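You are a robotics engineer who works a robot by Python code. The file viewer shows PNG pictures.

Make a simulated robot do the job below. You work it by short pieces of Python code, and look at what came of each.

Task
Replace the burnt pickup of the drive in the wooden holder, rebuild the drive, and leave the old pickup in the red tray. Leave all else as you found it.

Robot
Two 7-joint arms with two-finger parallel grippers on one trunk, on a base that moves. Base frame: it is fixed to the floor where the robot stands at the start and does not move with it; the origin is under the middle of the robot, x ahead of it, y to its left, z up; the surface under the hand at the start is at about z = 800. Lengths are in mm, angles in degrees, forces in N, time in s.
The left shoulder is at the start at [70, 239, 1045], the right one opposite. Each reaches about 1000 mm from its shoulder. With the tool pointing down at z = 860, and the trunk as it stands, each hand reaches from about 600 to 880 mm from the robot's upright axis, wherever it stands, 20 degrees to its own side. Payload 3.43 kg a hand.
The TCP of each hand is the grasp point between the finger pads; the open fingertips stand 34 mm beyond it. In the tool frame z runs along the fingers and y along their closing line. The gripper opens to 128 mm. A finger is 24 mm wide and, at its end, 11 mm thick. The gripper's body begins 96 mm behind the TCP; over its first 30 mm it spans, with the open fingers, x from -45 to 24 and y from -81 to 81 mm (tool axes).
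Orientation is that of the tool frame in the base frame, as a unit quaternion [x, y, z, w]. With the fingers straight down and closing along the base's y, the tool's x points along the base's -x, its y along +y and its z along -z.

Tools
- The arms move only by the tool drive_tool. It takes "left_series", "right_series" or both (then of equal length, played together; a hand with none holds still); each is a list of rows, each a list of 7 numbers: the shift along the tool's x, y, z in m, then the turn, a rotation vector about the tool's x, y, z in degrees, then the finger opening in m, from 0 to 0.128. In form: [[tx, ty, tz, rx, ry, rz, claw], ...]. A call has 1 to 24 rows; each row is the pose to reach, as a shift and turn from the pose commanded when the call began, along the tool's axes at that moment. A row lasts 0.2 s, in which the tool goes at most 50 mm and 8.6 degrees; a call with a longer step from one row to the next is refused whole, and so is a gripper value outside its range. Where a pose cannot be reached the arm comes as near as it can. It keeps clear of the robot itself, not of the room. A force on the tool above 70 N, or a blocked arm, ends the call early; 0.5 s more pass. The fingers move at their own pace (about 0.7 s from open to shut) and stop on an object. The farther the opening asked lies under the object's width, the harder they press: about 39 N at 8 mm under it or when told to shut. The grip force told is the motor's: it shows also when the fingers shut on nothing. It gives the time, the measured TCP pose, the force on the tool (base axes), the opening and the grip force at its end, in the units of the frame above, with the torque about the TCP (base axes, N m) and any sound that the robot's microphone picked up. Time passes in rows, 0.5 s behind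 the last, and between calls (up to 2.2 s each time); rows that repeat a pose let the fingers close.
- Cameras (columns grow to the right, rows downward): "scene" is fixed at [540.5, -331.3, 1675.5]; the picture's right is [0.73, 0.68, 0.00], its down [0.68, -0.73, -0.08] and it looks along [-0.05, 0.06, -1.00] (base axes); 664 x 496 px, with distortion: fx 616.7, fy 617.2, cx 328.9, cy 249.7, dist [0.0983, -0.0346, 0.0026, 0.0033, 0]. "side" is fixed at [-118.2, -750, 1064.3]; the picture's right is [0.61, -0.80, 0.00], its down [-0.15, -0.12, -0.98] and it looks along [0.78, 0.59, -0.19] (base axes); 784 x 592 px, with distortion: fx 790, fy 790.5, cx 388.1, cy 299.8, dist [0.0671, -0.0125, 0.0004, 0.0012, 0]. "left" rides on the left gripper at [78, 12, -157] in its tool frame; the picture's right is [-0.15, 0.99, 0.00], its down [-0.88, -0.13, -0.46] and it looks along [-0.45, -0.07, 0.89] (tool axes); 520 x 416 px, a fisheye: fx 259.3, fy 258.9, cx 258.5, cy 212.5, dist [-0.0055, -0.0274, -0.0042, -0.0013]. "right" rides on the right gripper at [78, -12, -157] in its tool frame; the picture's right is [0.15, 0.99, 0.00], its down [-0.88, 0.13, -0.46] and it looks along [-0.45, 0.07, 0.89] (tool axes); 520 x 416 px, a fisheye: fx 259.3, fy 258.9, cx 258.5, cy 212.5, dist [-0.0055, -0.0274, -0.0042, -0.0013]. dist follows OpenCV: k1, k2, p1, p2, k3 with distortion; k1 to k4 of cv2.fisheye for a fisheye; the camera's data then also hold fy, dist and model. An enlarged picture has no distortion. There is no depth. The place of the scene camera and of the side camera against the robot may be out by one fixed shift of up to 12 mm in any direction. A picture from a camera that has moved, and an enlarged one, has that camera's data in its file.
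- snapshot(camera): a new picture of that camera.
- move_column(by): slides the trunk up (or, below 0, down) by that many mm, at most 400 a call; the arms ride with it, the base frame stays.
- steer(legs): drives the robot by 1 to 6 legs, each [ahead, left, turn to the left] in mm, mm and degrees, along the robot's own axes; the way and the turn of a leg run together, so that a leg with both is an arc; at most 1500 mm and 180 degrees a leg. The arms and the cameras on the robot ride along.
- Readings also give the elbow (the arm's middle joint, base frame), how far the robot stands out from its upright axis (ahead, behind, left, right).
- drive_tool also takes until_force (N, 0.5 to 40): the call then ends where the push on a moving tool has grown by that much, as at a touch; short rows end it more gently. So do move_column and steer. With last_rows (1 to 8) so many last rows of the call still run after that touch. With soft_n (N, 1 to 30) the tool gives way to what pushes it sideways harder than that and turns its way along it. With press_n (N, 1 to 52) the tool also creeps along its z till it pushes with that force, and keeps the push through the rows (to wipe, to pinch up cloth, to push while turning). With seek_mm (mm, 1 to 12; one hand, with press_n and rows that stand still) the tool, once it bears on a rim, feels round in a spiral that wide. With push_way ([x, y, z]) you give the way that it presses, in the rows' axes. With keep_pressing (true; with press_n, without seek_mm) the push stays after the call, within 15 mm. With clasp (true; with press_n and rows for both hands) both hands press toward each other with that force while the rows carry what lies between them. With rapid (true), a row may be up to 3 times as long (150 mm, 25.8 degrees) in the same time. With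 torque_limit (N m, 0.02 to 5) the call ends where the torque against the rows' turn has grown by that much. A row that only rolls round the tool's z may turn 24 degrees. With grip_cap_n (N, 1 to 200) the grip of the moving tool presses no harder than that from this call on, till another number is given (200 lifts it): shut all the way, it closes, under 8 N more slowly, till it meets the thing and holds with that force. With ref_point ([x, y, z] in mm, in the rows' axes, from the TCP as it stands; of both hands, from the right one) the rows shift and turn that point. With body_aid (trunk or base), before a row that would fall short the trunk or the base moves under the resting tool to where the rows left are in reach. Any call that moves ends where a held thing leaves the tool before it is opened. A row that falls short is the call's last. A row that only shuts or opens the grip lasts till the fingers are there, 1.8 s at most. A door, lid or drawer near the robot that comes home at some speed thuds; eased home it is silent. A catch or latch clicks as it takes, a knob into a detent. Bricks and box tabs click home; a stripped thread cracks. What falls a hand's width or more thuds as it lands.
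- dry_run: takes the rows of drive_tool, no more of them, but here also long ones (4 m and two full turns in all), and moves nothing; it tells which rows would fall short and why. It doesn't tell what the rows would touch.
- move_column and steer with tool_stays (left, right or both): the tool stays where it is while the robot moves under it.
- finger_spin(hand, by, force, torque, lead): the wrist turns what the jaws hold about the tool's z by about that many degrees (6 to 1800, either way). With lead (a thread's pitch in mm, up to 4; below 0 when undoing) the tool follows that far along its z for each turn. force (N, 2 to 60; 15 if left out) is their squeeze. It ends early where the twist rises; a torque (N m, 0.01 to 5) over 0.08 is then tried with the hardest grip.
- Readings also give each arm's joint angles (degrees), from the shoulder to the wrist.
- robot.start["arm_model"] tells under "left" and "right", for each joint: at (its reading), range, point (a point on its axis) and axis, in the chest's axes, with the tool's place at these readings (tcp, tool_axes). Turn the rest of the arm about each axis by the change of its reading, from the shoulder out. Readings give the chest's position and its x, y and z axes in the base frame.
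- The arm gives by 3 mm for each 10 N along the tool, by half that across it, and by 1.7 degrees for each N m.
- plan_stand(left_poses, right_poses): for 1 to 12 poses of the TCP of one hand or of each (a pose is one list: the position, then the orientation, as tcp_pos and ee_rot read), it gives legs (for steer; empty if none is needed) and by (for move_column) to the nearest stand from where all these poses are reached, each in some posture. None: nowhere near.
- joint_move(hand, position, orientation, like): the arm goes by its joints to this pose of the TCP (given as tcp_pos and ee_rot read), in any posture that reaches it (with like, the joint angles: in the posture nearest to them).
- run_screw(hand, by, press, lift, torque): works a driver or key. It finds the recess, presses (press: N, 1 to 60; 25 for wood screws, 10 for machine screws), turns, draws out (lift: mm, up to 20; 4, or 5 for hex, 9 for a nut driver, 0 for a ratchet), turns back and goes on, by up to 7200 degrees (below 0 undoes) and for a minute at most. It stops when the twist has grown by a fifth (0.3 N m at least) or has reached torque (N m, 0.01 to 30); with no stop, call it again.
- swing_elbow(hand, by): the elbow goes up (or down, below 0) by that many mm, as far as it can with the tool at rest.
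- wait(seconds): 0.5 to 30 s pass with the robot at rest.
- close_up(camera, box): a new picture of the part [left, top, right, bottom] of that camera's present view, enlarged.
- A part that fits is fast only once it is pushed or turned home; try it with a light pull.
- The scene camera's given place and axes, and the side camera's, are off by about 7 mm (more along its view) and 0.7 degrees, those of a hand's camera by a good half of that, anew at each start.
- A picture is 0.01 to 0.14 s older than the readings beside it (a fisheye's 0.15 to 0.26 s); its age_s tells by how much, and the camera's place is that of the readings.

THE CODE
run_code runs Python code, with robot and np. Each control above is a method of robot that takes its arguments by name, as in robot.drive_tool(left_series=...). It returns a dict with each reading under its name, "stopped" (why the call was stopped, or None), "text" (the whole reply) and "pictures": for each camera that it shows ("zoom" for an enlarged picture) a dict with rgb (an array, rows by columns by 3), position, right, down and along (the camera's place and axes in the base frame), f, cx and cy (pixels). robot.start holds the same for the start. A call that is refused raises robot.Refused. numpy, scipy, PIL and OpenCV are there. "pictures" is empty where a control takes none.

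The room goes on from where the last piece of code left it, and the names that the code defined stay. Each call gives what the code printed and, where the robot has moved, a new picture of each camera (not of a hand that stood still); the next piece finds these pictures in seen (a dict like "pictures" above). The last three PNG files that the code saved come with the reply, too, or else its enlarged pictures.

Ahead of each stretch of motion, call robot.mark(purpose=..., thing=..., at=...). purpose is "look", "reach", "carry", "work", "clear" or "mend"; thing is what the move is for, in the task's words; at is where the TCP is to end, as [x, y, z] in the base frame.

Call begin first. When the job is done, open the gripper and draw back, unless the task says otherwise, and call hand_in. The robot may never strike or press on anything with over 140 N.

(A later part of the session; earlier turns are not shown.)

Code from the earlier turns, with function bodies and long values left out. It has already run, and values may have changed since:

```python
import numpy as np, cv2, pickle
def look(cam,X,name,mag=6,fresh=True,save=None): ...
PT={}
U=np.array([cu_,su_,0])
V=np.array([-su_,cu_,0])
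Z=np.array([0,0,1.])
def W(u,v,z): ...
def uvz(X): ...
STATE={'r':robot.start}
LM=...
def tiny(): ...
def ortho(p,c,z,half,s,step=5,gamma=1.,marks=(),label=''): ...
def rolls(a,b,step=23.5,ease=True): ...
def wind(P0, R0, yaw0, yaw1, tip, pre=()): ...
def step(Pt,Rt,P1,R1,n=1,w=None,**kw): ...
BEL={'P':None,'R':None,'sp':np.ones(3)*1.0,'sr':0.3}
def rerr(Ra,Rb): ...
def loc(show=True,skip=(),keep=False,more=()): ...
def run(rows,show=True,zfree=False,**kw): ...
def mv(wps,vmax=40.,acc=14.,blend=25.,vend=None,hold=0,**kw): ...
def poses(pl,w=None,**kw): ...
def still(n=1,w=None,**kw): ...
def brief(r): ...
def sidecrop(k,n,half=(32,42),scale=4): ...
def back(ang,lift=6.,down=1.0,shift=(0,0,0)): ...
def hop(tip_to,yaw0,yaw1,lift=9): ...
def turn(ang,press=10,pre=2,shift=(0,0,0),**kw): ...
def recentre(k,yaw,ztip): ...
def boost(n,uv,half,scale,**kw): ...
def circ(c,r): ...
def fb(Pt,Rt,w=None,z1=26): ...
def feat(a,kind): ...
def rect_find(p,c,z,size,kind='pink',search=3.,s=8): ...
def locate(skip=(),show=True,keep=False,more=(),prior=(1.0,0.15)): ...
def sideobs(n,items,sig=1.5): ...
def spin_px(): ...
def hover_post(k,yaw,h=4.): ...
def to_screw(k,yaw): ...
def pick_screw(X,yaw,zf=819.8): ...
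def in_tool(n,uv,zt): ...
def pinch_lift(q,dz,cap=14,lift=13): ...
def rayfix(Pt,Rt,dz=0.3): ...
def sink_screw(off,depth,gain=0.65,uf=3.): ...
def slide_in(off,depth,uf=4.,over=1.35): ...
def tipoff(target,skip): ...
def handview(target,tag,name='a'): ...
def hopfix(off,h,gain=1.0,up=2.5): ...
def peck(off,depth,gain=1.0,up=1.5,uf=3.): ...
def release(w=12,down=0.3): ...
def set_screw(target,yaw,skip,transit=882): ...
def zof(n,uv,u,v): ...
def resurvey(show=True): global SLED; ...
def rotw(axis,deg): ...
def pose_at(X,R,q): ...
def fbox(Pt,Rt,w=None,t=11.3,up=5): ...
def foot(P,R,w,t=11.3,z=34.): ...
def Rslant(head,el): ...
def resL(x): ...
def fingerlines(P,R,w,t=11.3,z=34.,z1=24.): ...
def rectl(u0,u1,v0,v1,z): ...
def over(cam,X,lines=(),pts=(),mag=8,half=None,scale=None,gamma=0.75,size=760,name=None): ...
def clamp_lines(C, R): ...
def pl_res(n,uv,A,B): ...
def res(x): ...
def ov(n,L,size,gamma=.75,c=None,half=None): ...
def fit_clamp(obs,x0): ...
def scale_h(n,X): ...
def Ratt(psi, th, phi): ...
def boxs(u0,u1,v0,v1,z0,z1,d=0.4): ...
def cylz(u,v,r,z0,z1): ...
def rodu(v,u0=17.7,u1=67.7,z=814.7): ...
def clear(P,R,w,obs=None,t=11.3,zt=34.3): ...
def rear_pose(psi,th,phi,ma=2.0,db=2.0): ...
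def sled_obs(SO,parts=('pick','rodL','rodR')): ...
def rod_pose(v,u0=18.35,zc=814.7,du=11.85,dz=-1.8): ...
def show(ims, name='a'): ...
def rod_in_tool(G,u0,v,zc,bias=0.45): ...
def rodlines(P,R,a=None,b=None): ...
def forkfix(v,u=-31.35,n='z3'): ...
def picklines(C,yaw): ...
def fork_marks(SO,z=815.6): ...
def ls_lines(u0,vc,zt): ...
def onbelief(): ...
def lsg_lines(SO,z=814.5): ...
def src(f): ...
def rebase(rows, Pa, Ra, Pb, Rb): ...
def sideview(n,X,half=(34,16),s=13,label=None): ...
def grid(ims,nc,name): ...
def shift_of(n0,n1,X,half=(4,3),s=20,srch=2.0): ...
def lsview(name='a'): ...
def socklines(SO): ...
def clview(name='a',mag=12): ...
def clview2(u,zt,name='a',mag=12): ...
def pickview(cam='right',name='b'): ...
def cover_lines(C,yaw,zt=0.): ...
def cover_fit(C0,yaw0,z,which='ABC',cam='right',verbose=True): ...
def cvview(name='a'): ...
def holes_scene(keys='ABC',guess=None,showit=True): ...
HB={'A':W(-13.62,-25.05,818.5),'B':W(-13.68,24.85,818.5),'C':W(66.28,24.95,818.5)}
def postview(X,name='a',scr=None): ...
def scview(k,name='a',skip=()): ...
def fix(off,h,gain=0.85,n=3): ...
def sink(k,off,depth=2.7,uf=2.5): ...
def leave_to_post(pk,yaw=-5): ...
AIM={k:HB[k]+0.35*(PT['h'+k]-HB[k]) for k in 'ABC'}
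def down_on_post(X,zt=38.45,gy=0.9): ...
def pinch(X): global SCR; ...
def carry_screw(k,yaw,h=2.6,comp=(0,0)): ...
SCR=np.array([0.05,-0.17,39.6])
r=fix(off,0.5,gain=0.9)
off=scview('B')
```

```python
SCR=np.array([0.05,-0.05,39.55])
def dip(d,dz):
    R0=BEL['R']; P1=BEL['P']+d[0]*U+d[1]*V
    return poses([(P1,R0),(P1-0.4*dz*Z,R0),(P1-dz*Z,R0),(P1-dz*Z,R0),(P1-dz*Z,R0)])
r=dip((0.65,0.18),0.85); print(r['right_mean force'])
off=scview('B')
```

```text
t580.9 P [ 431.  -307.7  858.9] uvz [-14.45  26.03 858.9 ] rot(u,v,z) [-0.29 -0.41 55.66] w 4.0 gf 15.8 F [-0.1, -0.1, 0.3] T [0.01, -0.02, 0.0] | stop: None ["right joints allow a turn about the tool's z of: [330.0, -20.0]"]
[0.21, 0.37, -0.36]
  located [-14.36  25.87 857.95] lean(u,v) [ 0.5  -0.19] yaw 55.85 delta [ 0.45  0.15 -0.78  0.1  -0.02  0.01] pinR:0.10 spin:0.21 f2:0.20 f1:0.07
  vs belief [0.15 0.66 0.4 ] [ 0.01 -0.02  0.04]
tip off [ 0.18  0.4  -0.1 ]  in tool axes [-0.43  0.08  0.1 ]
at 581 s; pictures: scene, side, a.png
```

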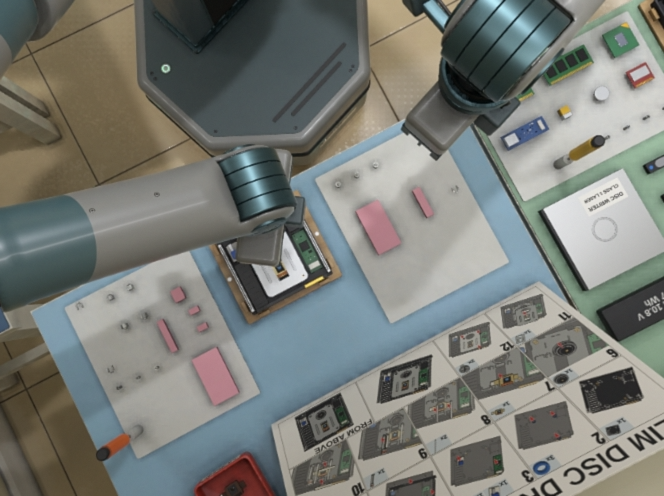

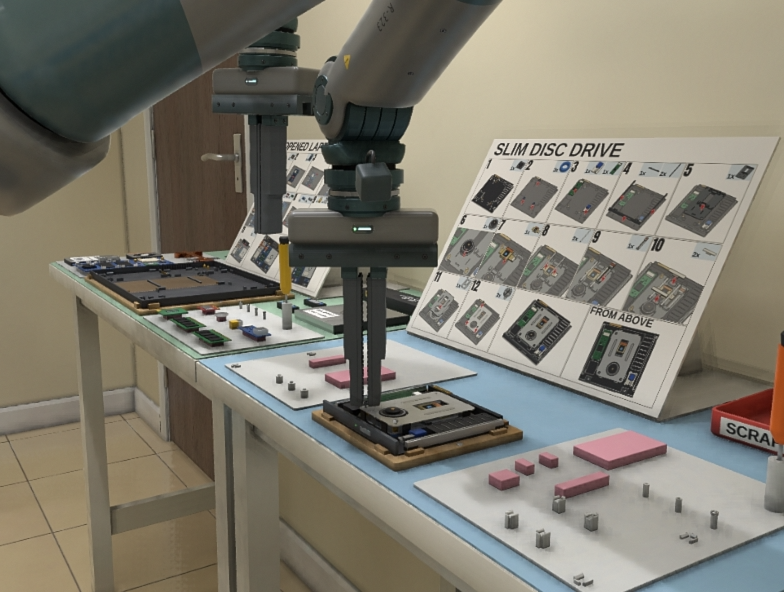

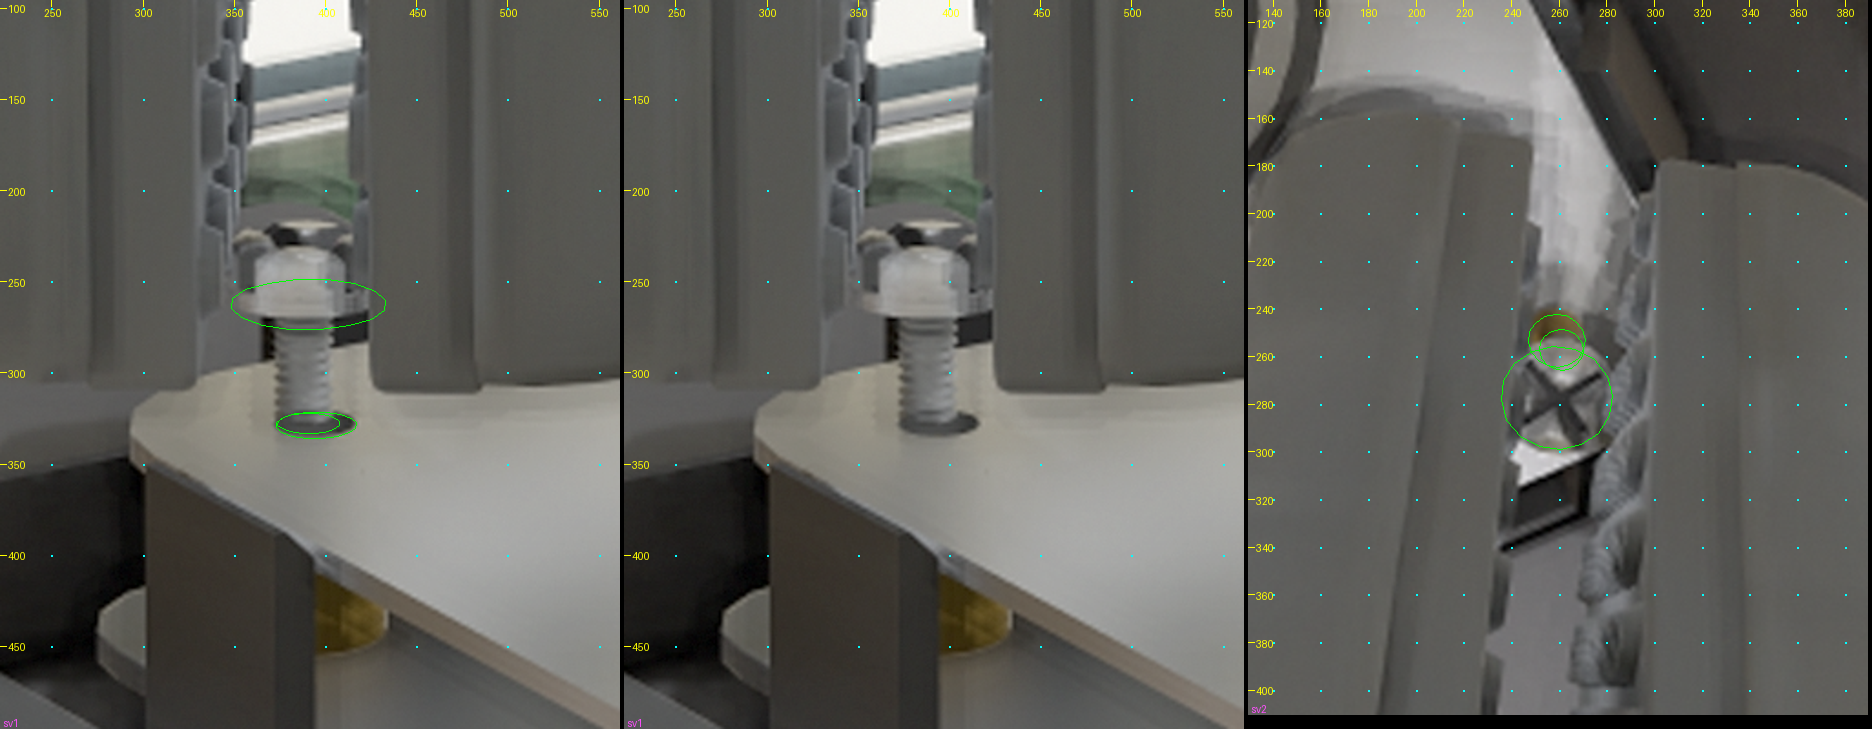

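```python
R0=BEL['R']; P1=BEL['P']-0.3*V+0.03*U
r=poses([(P1-d*Z,R0) for d in (0.2,0.6,1.0,1.4,1.8,2.2,2.6,2.9,2.9,2.9)],until_force=2); print(r['right_ft_force'])
off=scview('B')
```

```text
t583.0 P [ 431.4 -308.8  855.9] uvz [-13.7   25.13 855.9 ] rot(u,v,z) [-0.29 -0.41 55.66] w 4.0 gf 16.1 F [0.1, -0.2, -0.2] T [0.03, 0.04, 0.0] | stop: stopped in row 8 (right hand): the force on the tool changed by as much as was asked; the commanded pose now lies on the row's line, as far along as the tool got ["right joints allow a turn about the tool's z of: [330.0, -20.0]", "stopped in row 8 (right hand): the force on the tool changed by as much as was asked; the commanded pose now lies on the row's line, as far along as the tool got"]
[0.1, -0.2, -0.2]
  located [-14.11  25.67 855.83] lean(u,v) [ 0.5  -0.17] yaw 55.86 delta [ 0.05  0.18  0.56  0.13 -0.03 -0.12] pinR:0.04 spin:0.32 f2:0.08 f1:0.06
  vs belief [ 0.22  0.11 -0.07] [0.02 0.01 0.01]
tip off [ 0.42  0.22 -2.22]  in tool axes [-0.41 -0.21  2.22]
at 583 s; pictures: scene, side, a.png
```

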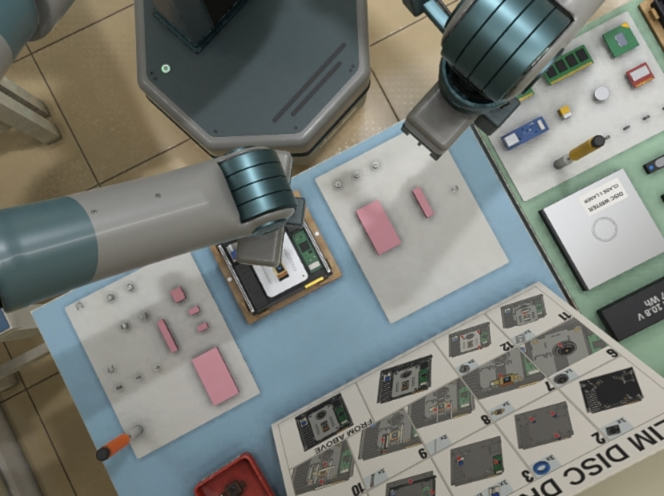

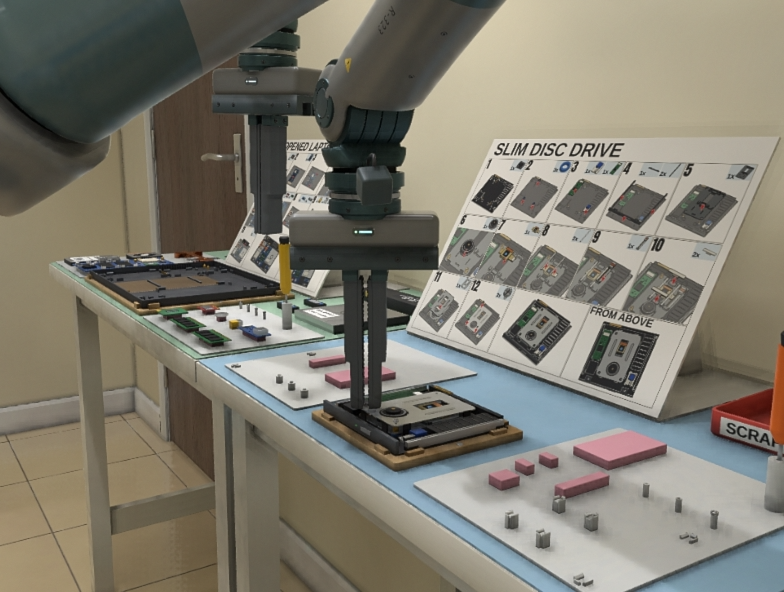

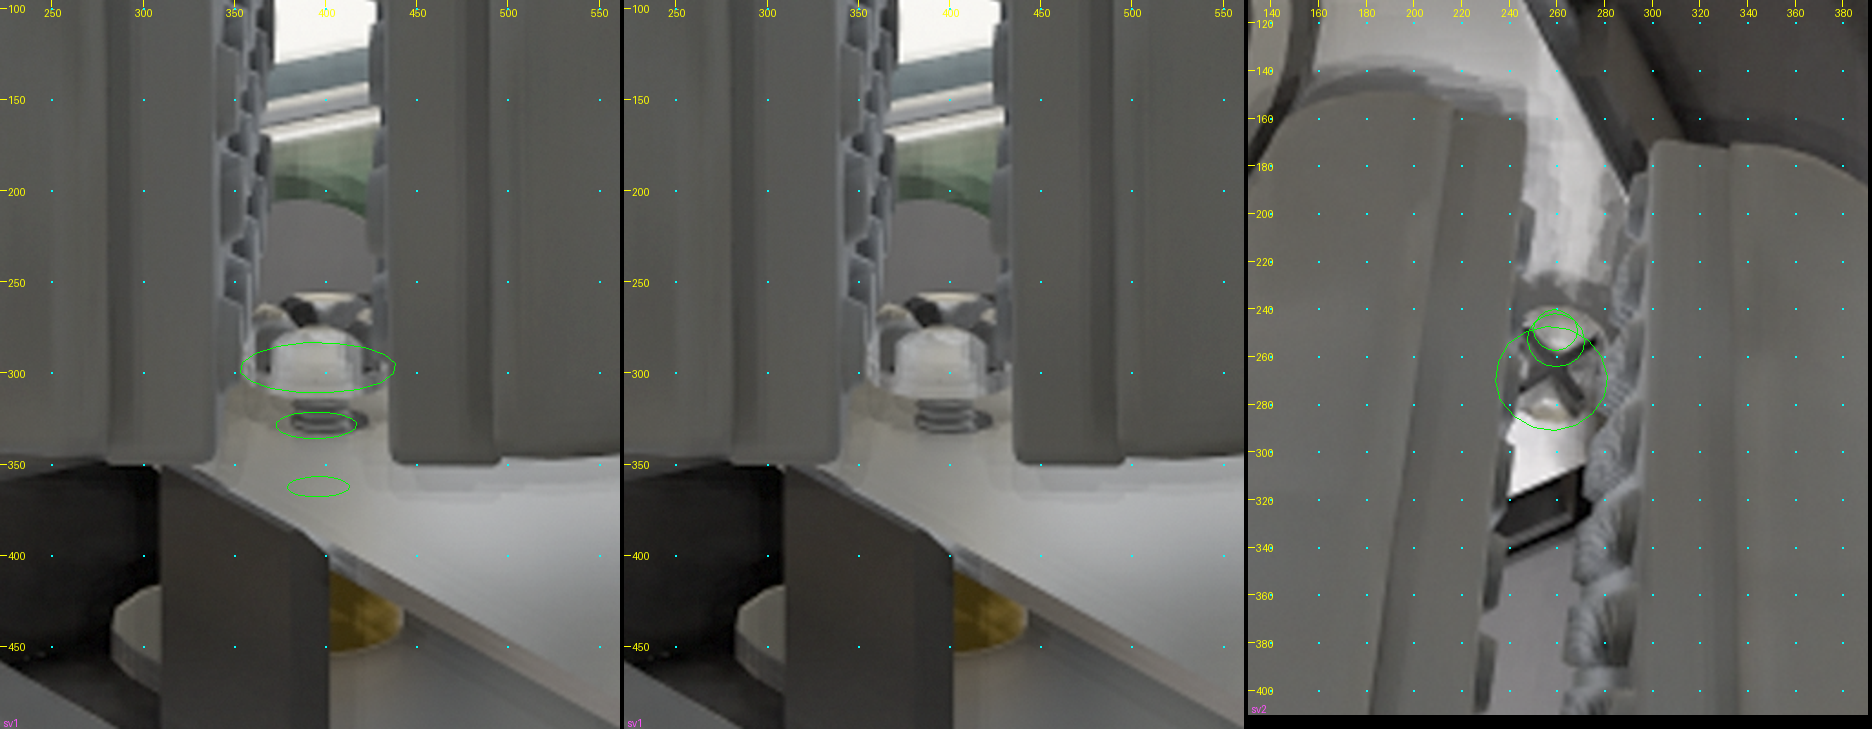

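```python
r=leave_to_post('p3')
print(r['right_elbow'],r['right_joint angles'])
resurvey(); LM['p1']=('dark',1.05); loc(show=2); X=PT['p3']; postview(X,'b')
ims=[]
for k in 'ABC':
    p=look('scene',HB[k],'hs'+k,12); ims.append(ortho(p,uvz(HB[k])[:2],818.5 if k=='C' else 822.3,(4,4),50,step=1))
show(ims+[sideview(look('side',HB['B'],'now3',14),HB['B']+1.5*Z,(6,4),50)],'a')
```

```text
17
t587.2 P [ 422.4 -616.6  848.2] uvz [  83.78 -266.96  848.2 ] rot(u,v,z) [ 0.34  0.06 -5.05] w 10.9 gf 0.0 F [0.2, 0.3, -0.1] T [-0.02, 0.01, 0.04] | stop: None ["right joints allow a turn about the tool's z of: [310.0, -30.0]"]
[98.0, -666.2, 994.4] [-4.8, 83.1, 19.5, 106.5, -92.6, 105.6, -140.2]
survey w1 +0.80 -0.39 | w2 +0.75 -0.40 | w3 +0.80 -0.40 | spin +1.36 -0.76 SLED [-0.3   0.39]
rejected f4 [0.3 1.2] [1.47 0.22 1.8  0.  ]
  located [  84.83 -266.83  848.7 ] lean(u,v) [-0.08  0.26] yaw -4.98 delta [-1.06  0.14 -0.67  0.02 -0.14 -0.09] pinR:0.05 p1:0.04 f2:0.08 f3:0.12 f1:0.05
  vs belief [ 0.65  0.59 -0.8 ] [0.26 0.08 0.02]
screw in tool [ 0.53 -0.83 41.1 ]
at 587 s; pictures: scene, right, side, b.png, a.png
```

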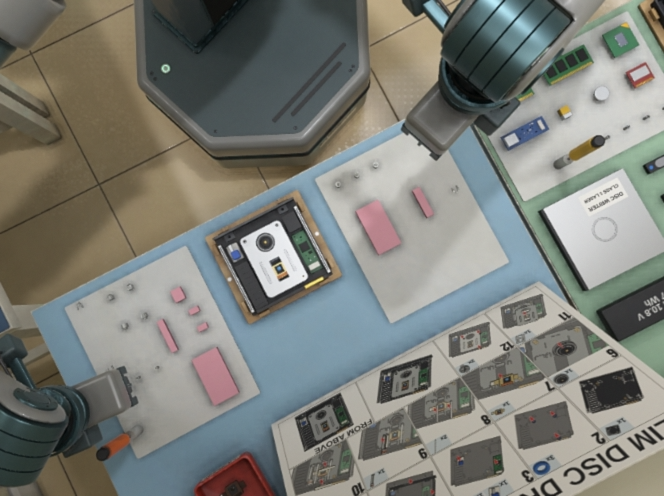

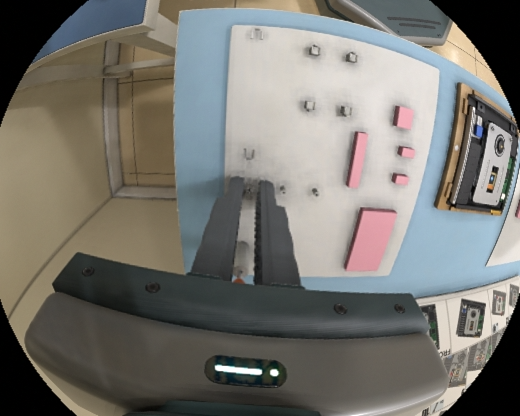

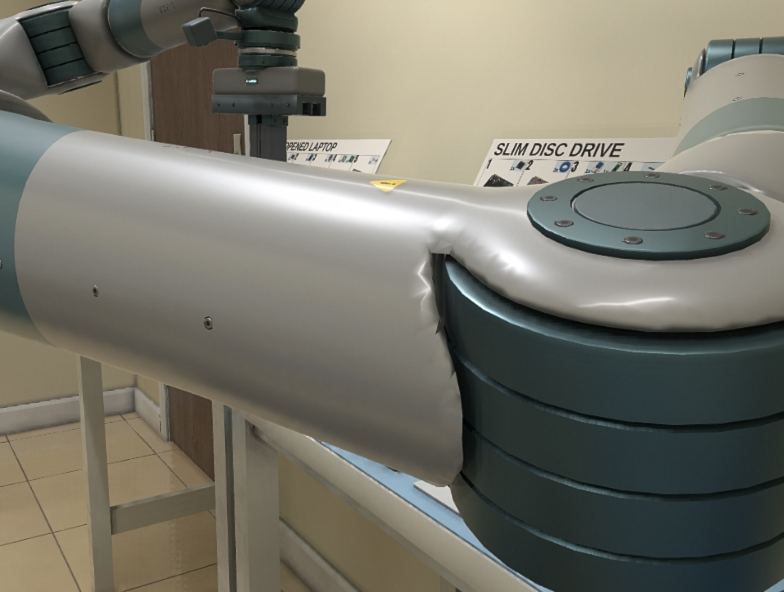

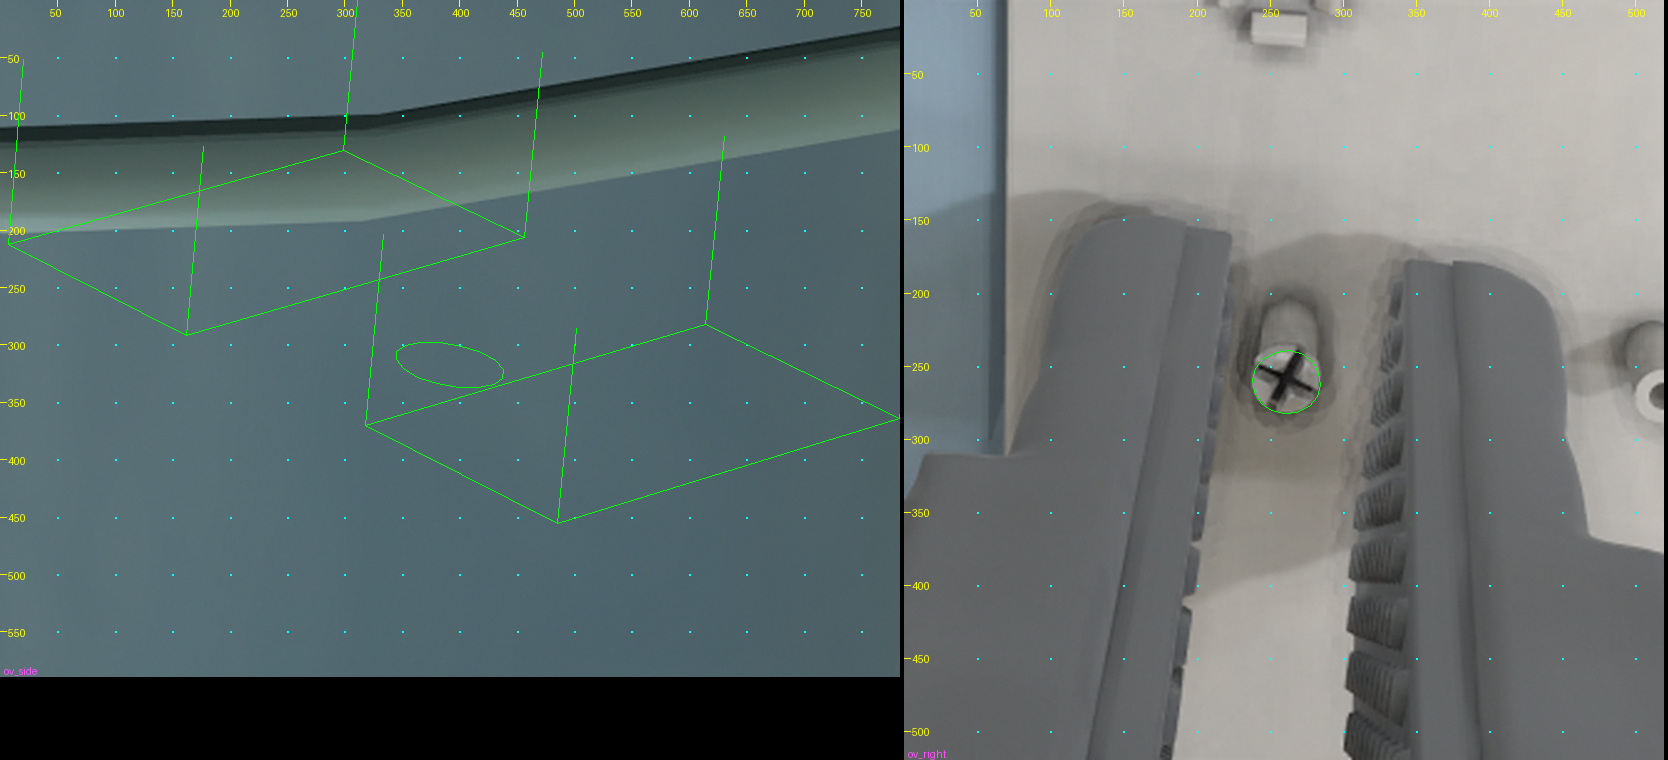

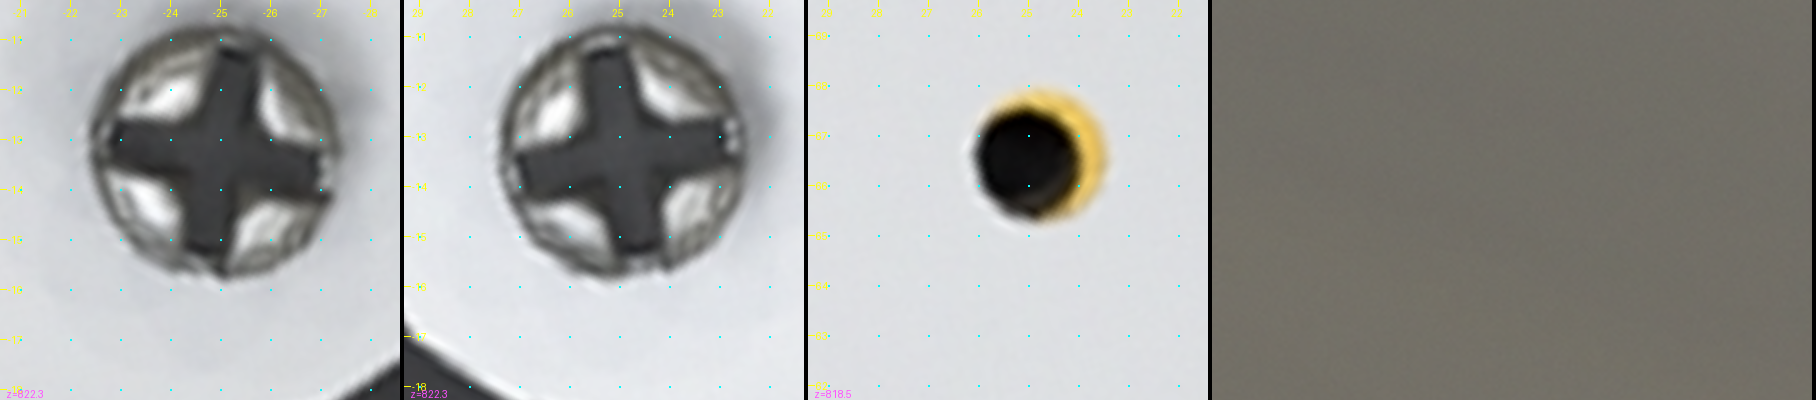

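```python
HB.update(A=W(-13.4,-24.98,818.5),B=W(-13.46,24.93,818.5),C=W(66.47,25.02,818.5)); PT['hC']=W(66.6,24.78,818.5)
AIM['C']=HB['C']+0.35*(PT['hC']-HB['C'])
r=down_on_post(X,zt=38.1); loc(); postview(X)
```

```text
t588.2 P [ 423.4 -618.7  845.3] uvz [  85.44 -268.59  845.3 ] rot(u,v,z) [ 0.23  0.04 -5.05] w 10.9 gf 0.0 F [0.1, -0.2, 0.0] T [-0.01, -0.02, -0.01] | stop: None ["right joints allow a turn about the tool's z of: [310.0, -30.0]"]
  located [  84.88 -267.95  845.62] lean(u,v) [-0.07  0.25] yaw -4.97 delta [-0.66  1.22 -0.6   0.02 -0.02  0.04] pinR:0.04 p1:0.02 f2:0.06 f3:0.06 f1:0.06
  vs belief [ 0.11 -0.39 -0.09] [-0.01 -0.01  0.01]
screw in tool [ 0.68  0.31 38.01]
at 588 s; pictures: scene, right, side, a.png
```

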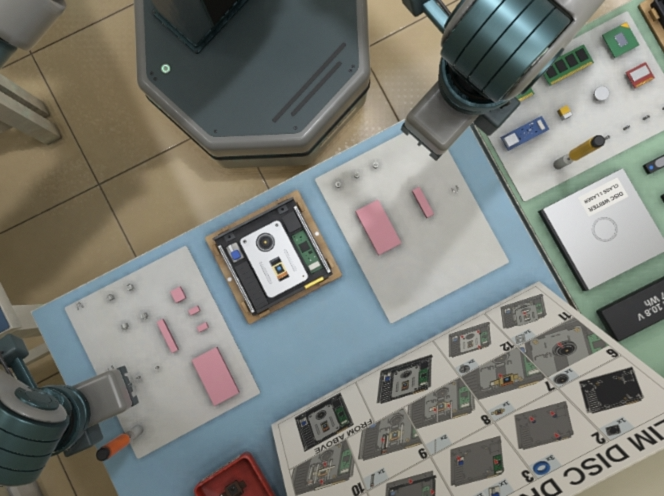

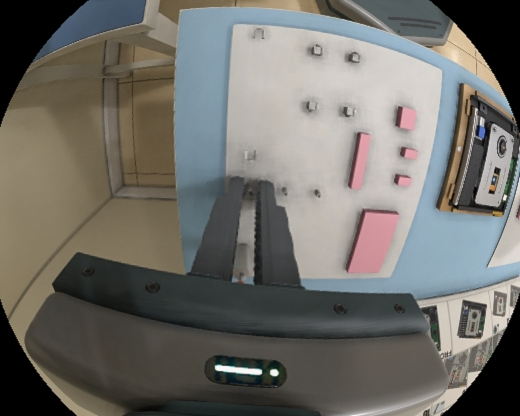

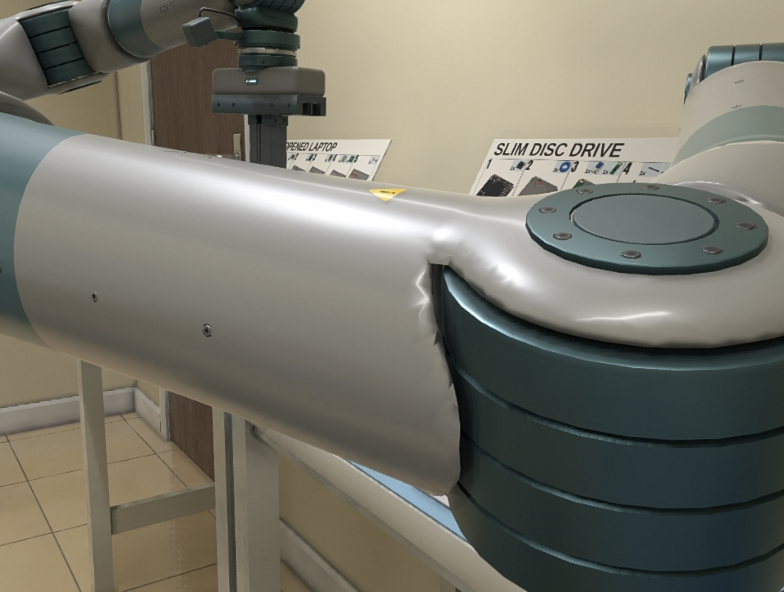

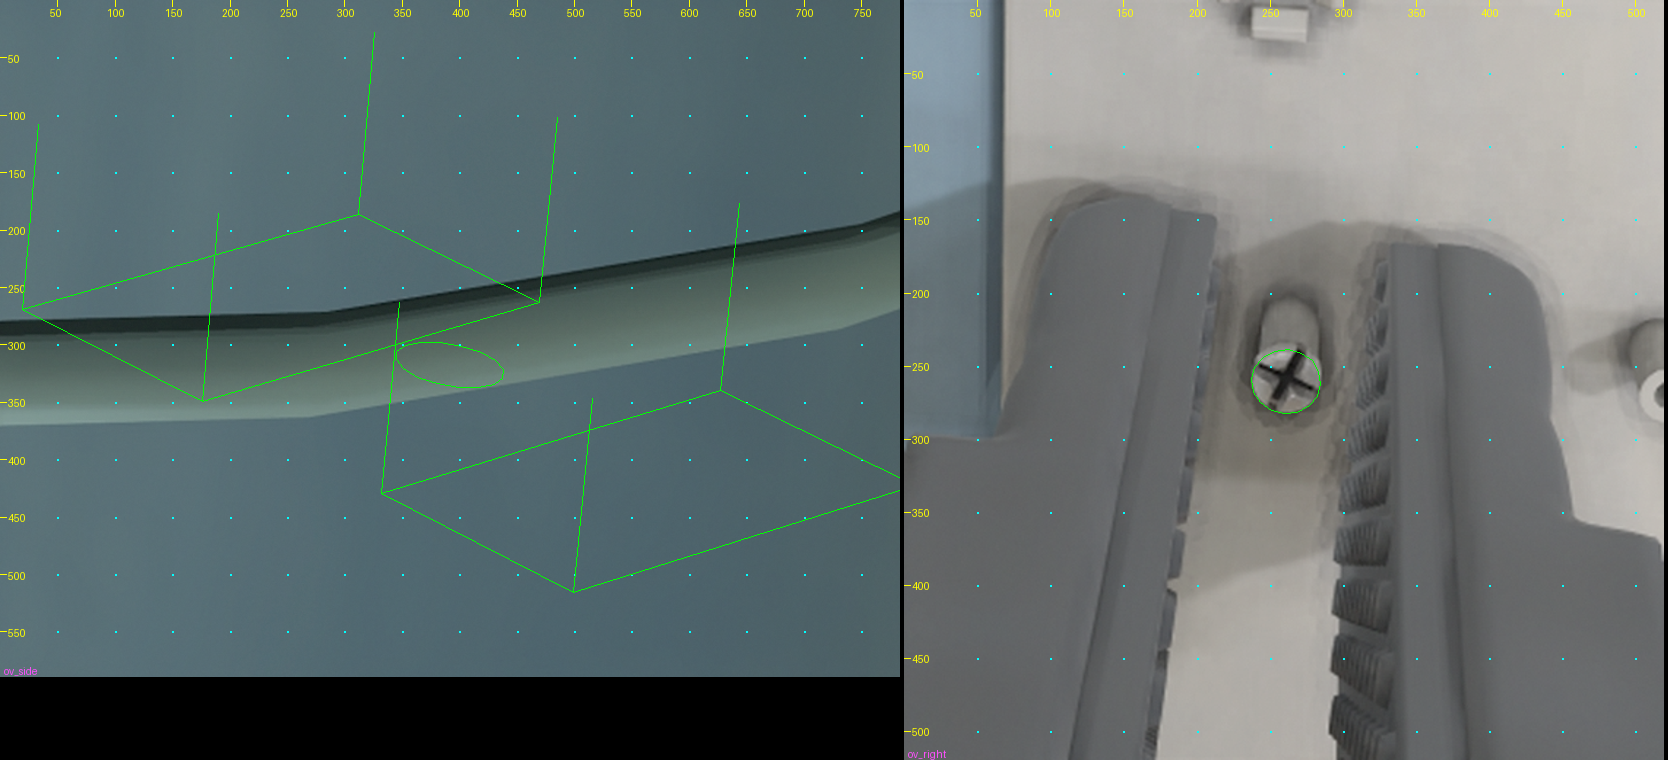

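```python
pinch(X)
postview(X,'b')
print(STATE['r']['right_mean force'])
r=carry_screw('C',52,h=2.8,comp=(0.0,0.7))
off=scview('C')
```

```text
t589.5 P [ 423.4 -618.9  845.8] uvz [  85.51 -268.78  845.8 ] rot(u,v,z) [ 0.26  0.51 -5.05] w 4.3 gf 16.1 F [-1.0, -0.5, 0.4] T [0.04, 0.07, 0.01] | stop: None ["right joints allow a turn about the tool's z of: [310.0, -30.0]"]
  located [  84.68 -267.68  845.58] lean(u,v) [-0.23  0.27] yaw -4.98 delta [ 0.72  0.2   0.08 -0.05 -0.25 -0.05] pinR:0.02 p1:0.08 f2:0.09 f3:0.05 f1:0.06
  vs belief [-0.2   0.27 -0.04] [ 0.02  0.16 -0.01]
screw in tool [ 0.36  0.05 37.98]
screw in tool [ 0.36  0.05 37.98]
[-0.88, 0.33, 0.8]
18
t593.2 P [ 508.1 -338.9  860. ] uvz [ 68.68  23.27 860.  ] rot(u,v,z) [ 0.17  0.39 52.04] w 4.3 gf 16.4 F [0.2, 0.3, -0.6] T [0.01, -0.02, -0.01] | stop: None ["right joints allow a turn about the tool's z of: [340.0, -10.0]"]
  located [ 67.58  23.95 859.08] lean(u,v) [-0.33 -0.1 ] yaw 52.05 delta [ 0.24  0.77 -1.54  0.05 -0.1  -0.04] pinR:0.05 w1:0.15 pinL:0.05 spin:0.12 f2:0.13
  vs belief [ 0.81 -1.94 -0.2 ] [-0.1   0.33  0.05]
tip off [ 0.59 -1.3   2.61]  in tool axes [ 0.68 -1.26 -2.61]
at 593 s; pictures: scene, right, side, b.png, a.png
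```

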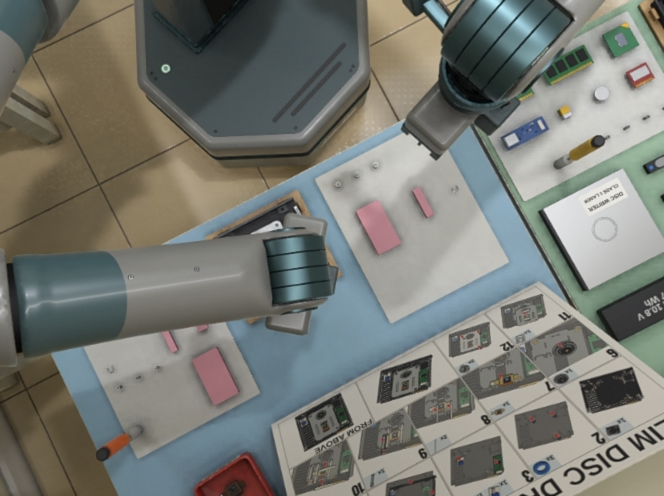

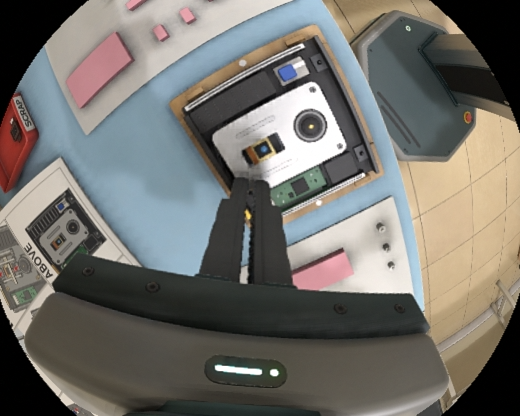

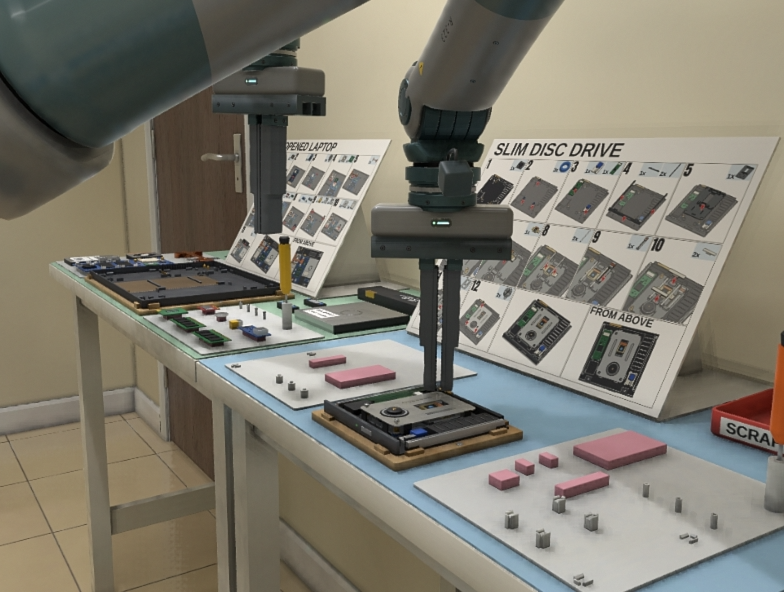

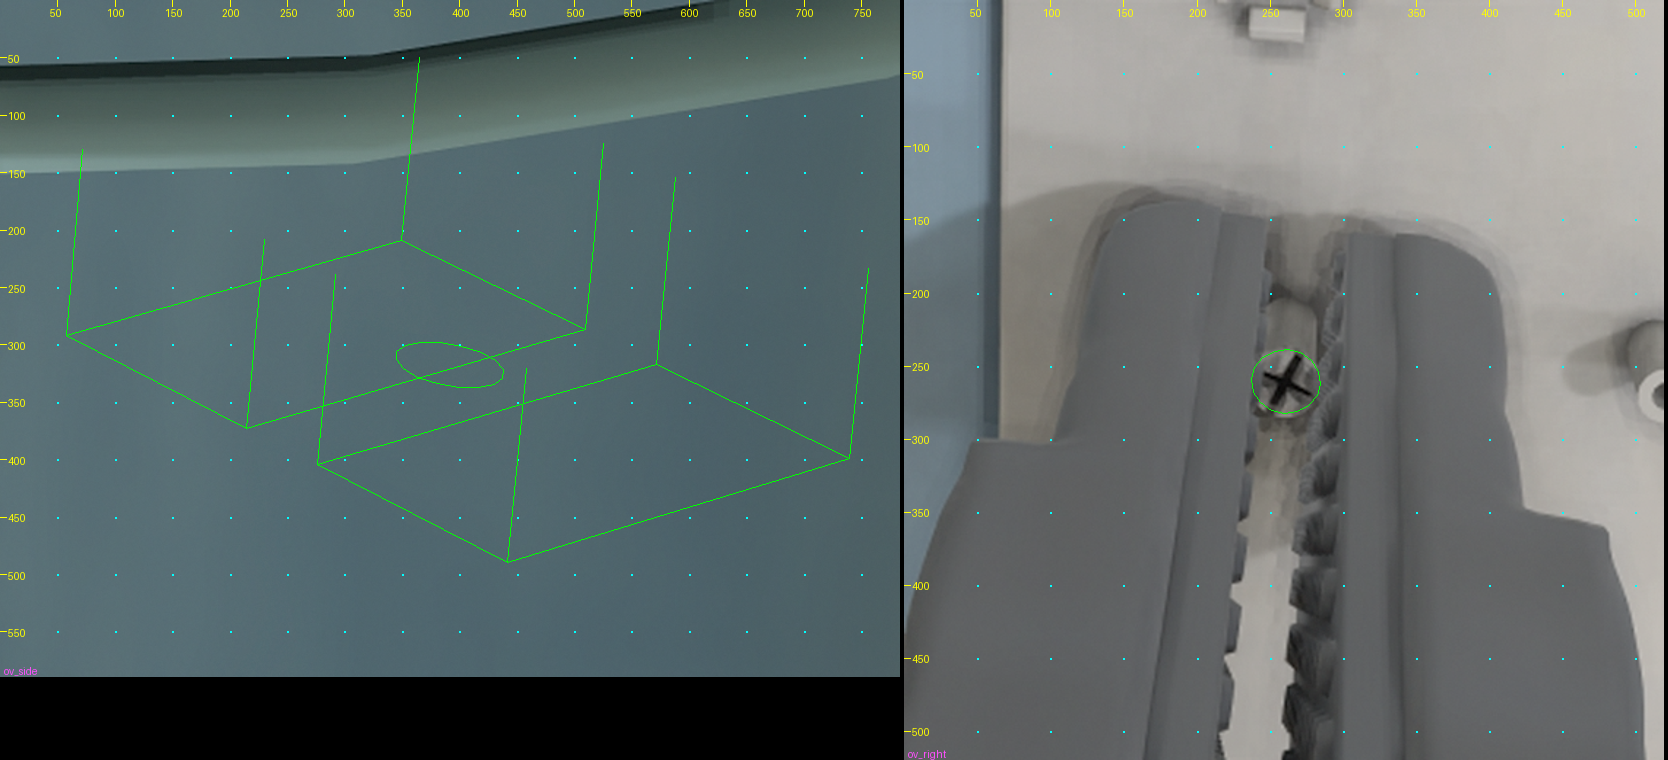

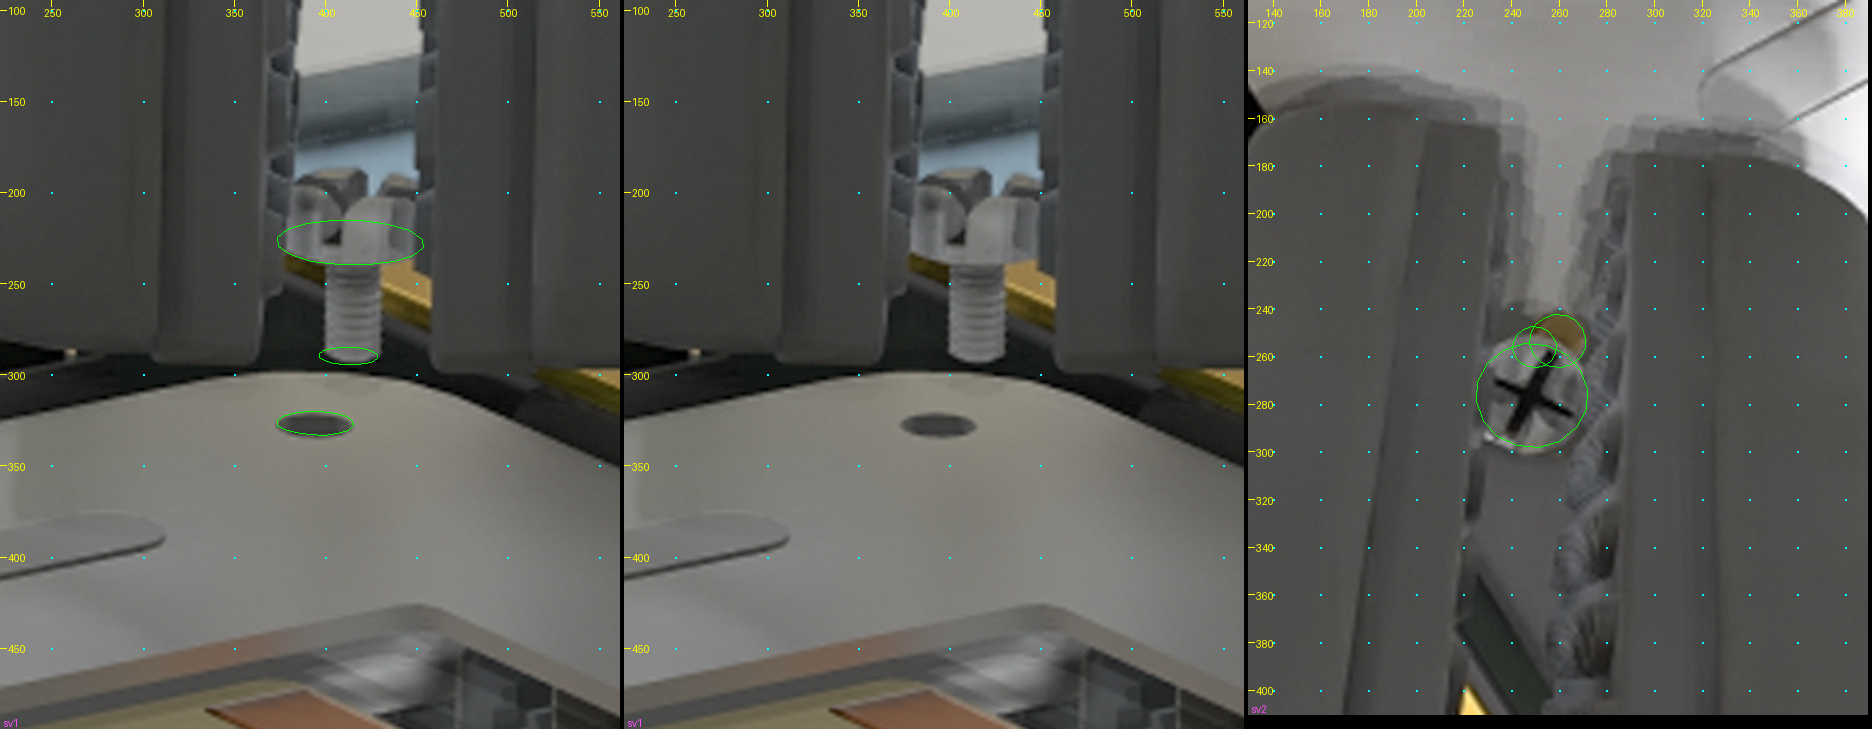

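```python
SCR=np.array([0.2,-0.07,37.98])
off=uvz(BEL['P']+BEL['R']@SCR)-uvz(AIM['C']); print(off)
r=fix(off,0.5,gain=0.8)
off=scview('C')
```

```text
[ 0.78 -1.25  2.6 ]
t594.3 P [ 507.1 -336.9  856.5] uvz [ 67.05  24.8  856.5 ] rot(u,v,z) [ 0.17  0.39 52.04] w 4.3 gf 15.8 F [0.8, 0.3, 0.1] T [0.0, -0.02, 0.01] | stop: None ["right joints allow a turn about the tool's z of: [340.0, -10.0]"]
  located [ 66.49  25.01 856.74] lean(u,v) [-0.38 -0.09] yaw 52.03 delta [ 0.57 -0.28 -0.82 -0.13  0.01  0.  ] pinR:0.08 w1:0.13 pinL:0.07 spin:0.16 f2:0.11
  vs belief [-0.46  0.05 -0.24] [ 0.01  0.05 -0.02]
tip off [-0.34 -0.19  0.26]  in tool axes [ 0.36  0.15 -0.26]
at 594 s; pictures: scene, side, a.png
```

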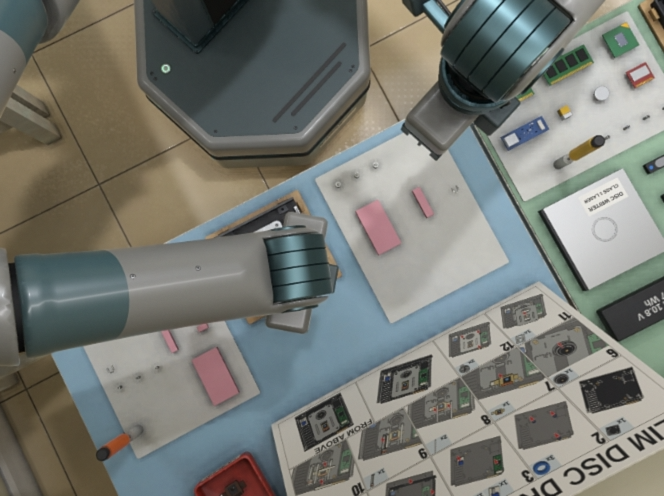

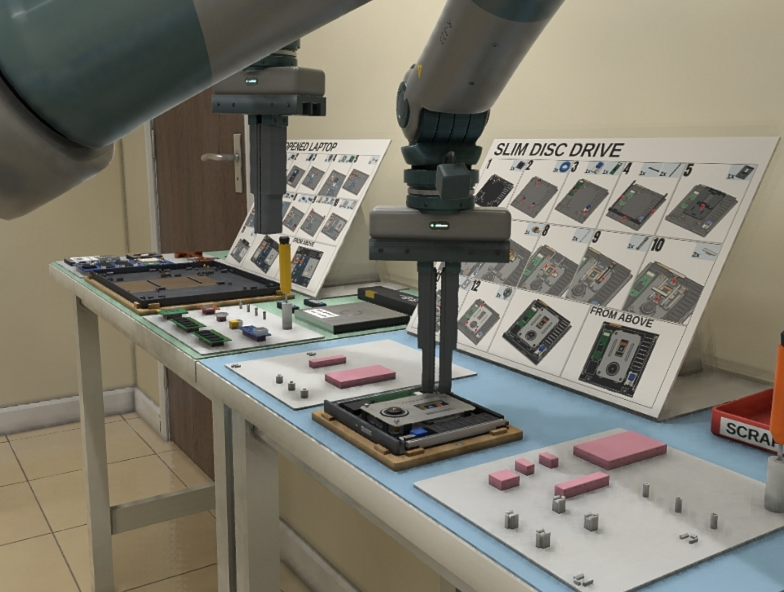

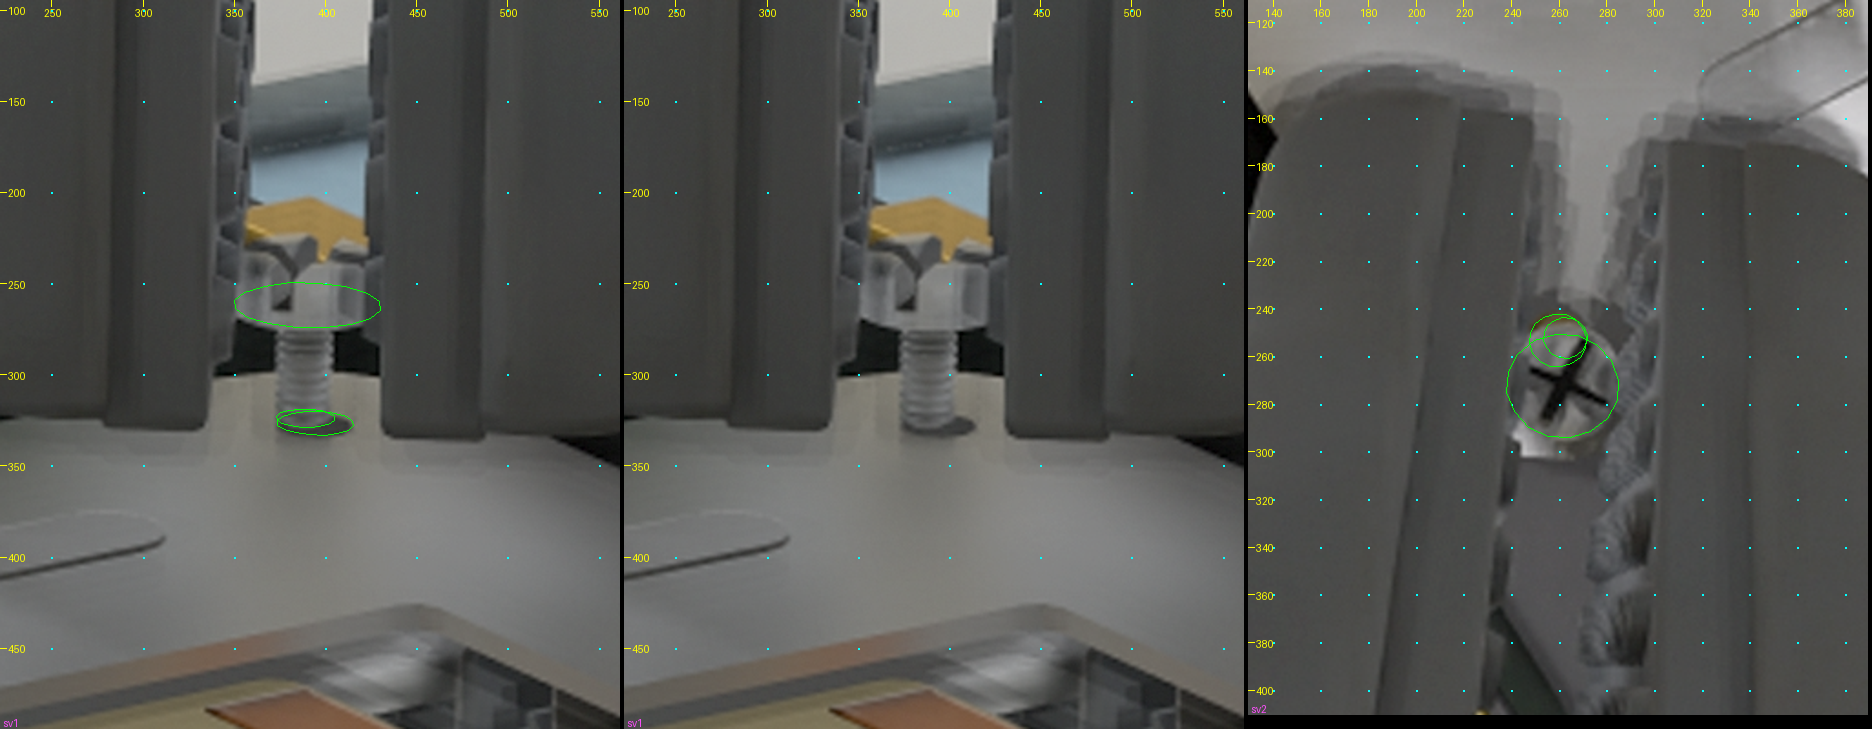

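```python
R0=BEL['R']; P1=BEL['P']+0.1*V+0.33*U
r=poses([(P1-d*Z,R0) for d in (0.0,0.3,0.7,1.1,1.5,1.9,2.3,2.7,2.9,2.9,2.9)],until_force=2.2); print(r['right_ft_force'])
off=scview('C')
```

```text
t596.2 P [ 506.1 -334.7  856.6] uvz [ 65.35  26.52 856.6 ] rot(u,v,z) [ 0.17  0.39 52.04] w 4.3 gf 15.5 F [-0.5, 0.1, 0.4] T [0.01, 0.0, 0.01] | stop: stopped in row 7 (right hand): the force on the tool changed by as much as was asked; the commanded pose now lies on the row's line, as far along as the tool got ["right joints allow a turn about the tool's z of: [340.0, -10.0]", "stopped in row 7 (right hand): the force on the tool changed by as much as was asked; the commanded pose now lies on the row's line, as far along as the tool got"]
[-0.5, 0.1, 0.4]
  located [ 66.42  25.77 856.4 ] lean(u,v) [-0.38 -0.1 ] yaw 52.02 delta [ 0.42  0.   -0.97 -0.06  0.01 -0.01] pinR:0.06 w1:0.18 pinL:0.05 spin:0.13 f2:0.13
  vs belief [-0.4   0.67 -0.2 ] [-0.    0.   -0.01]
tip off [-0.41  0.57 -0.07]  in tool axes [-0.2   0.68  0.08]
at 596 s; pictures: scene, side, a.png
```

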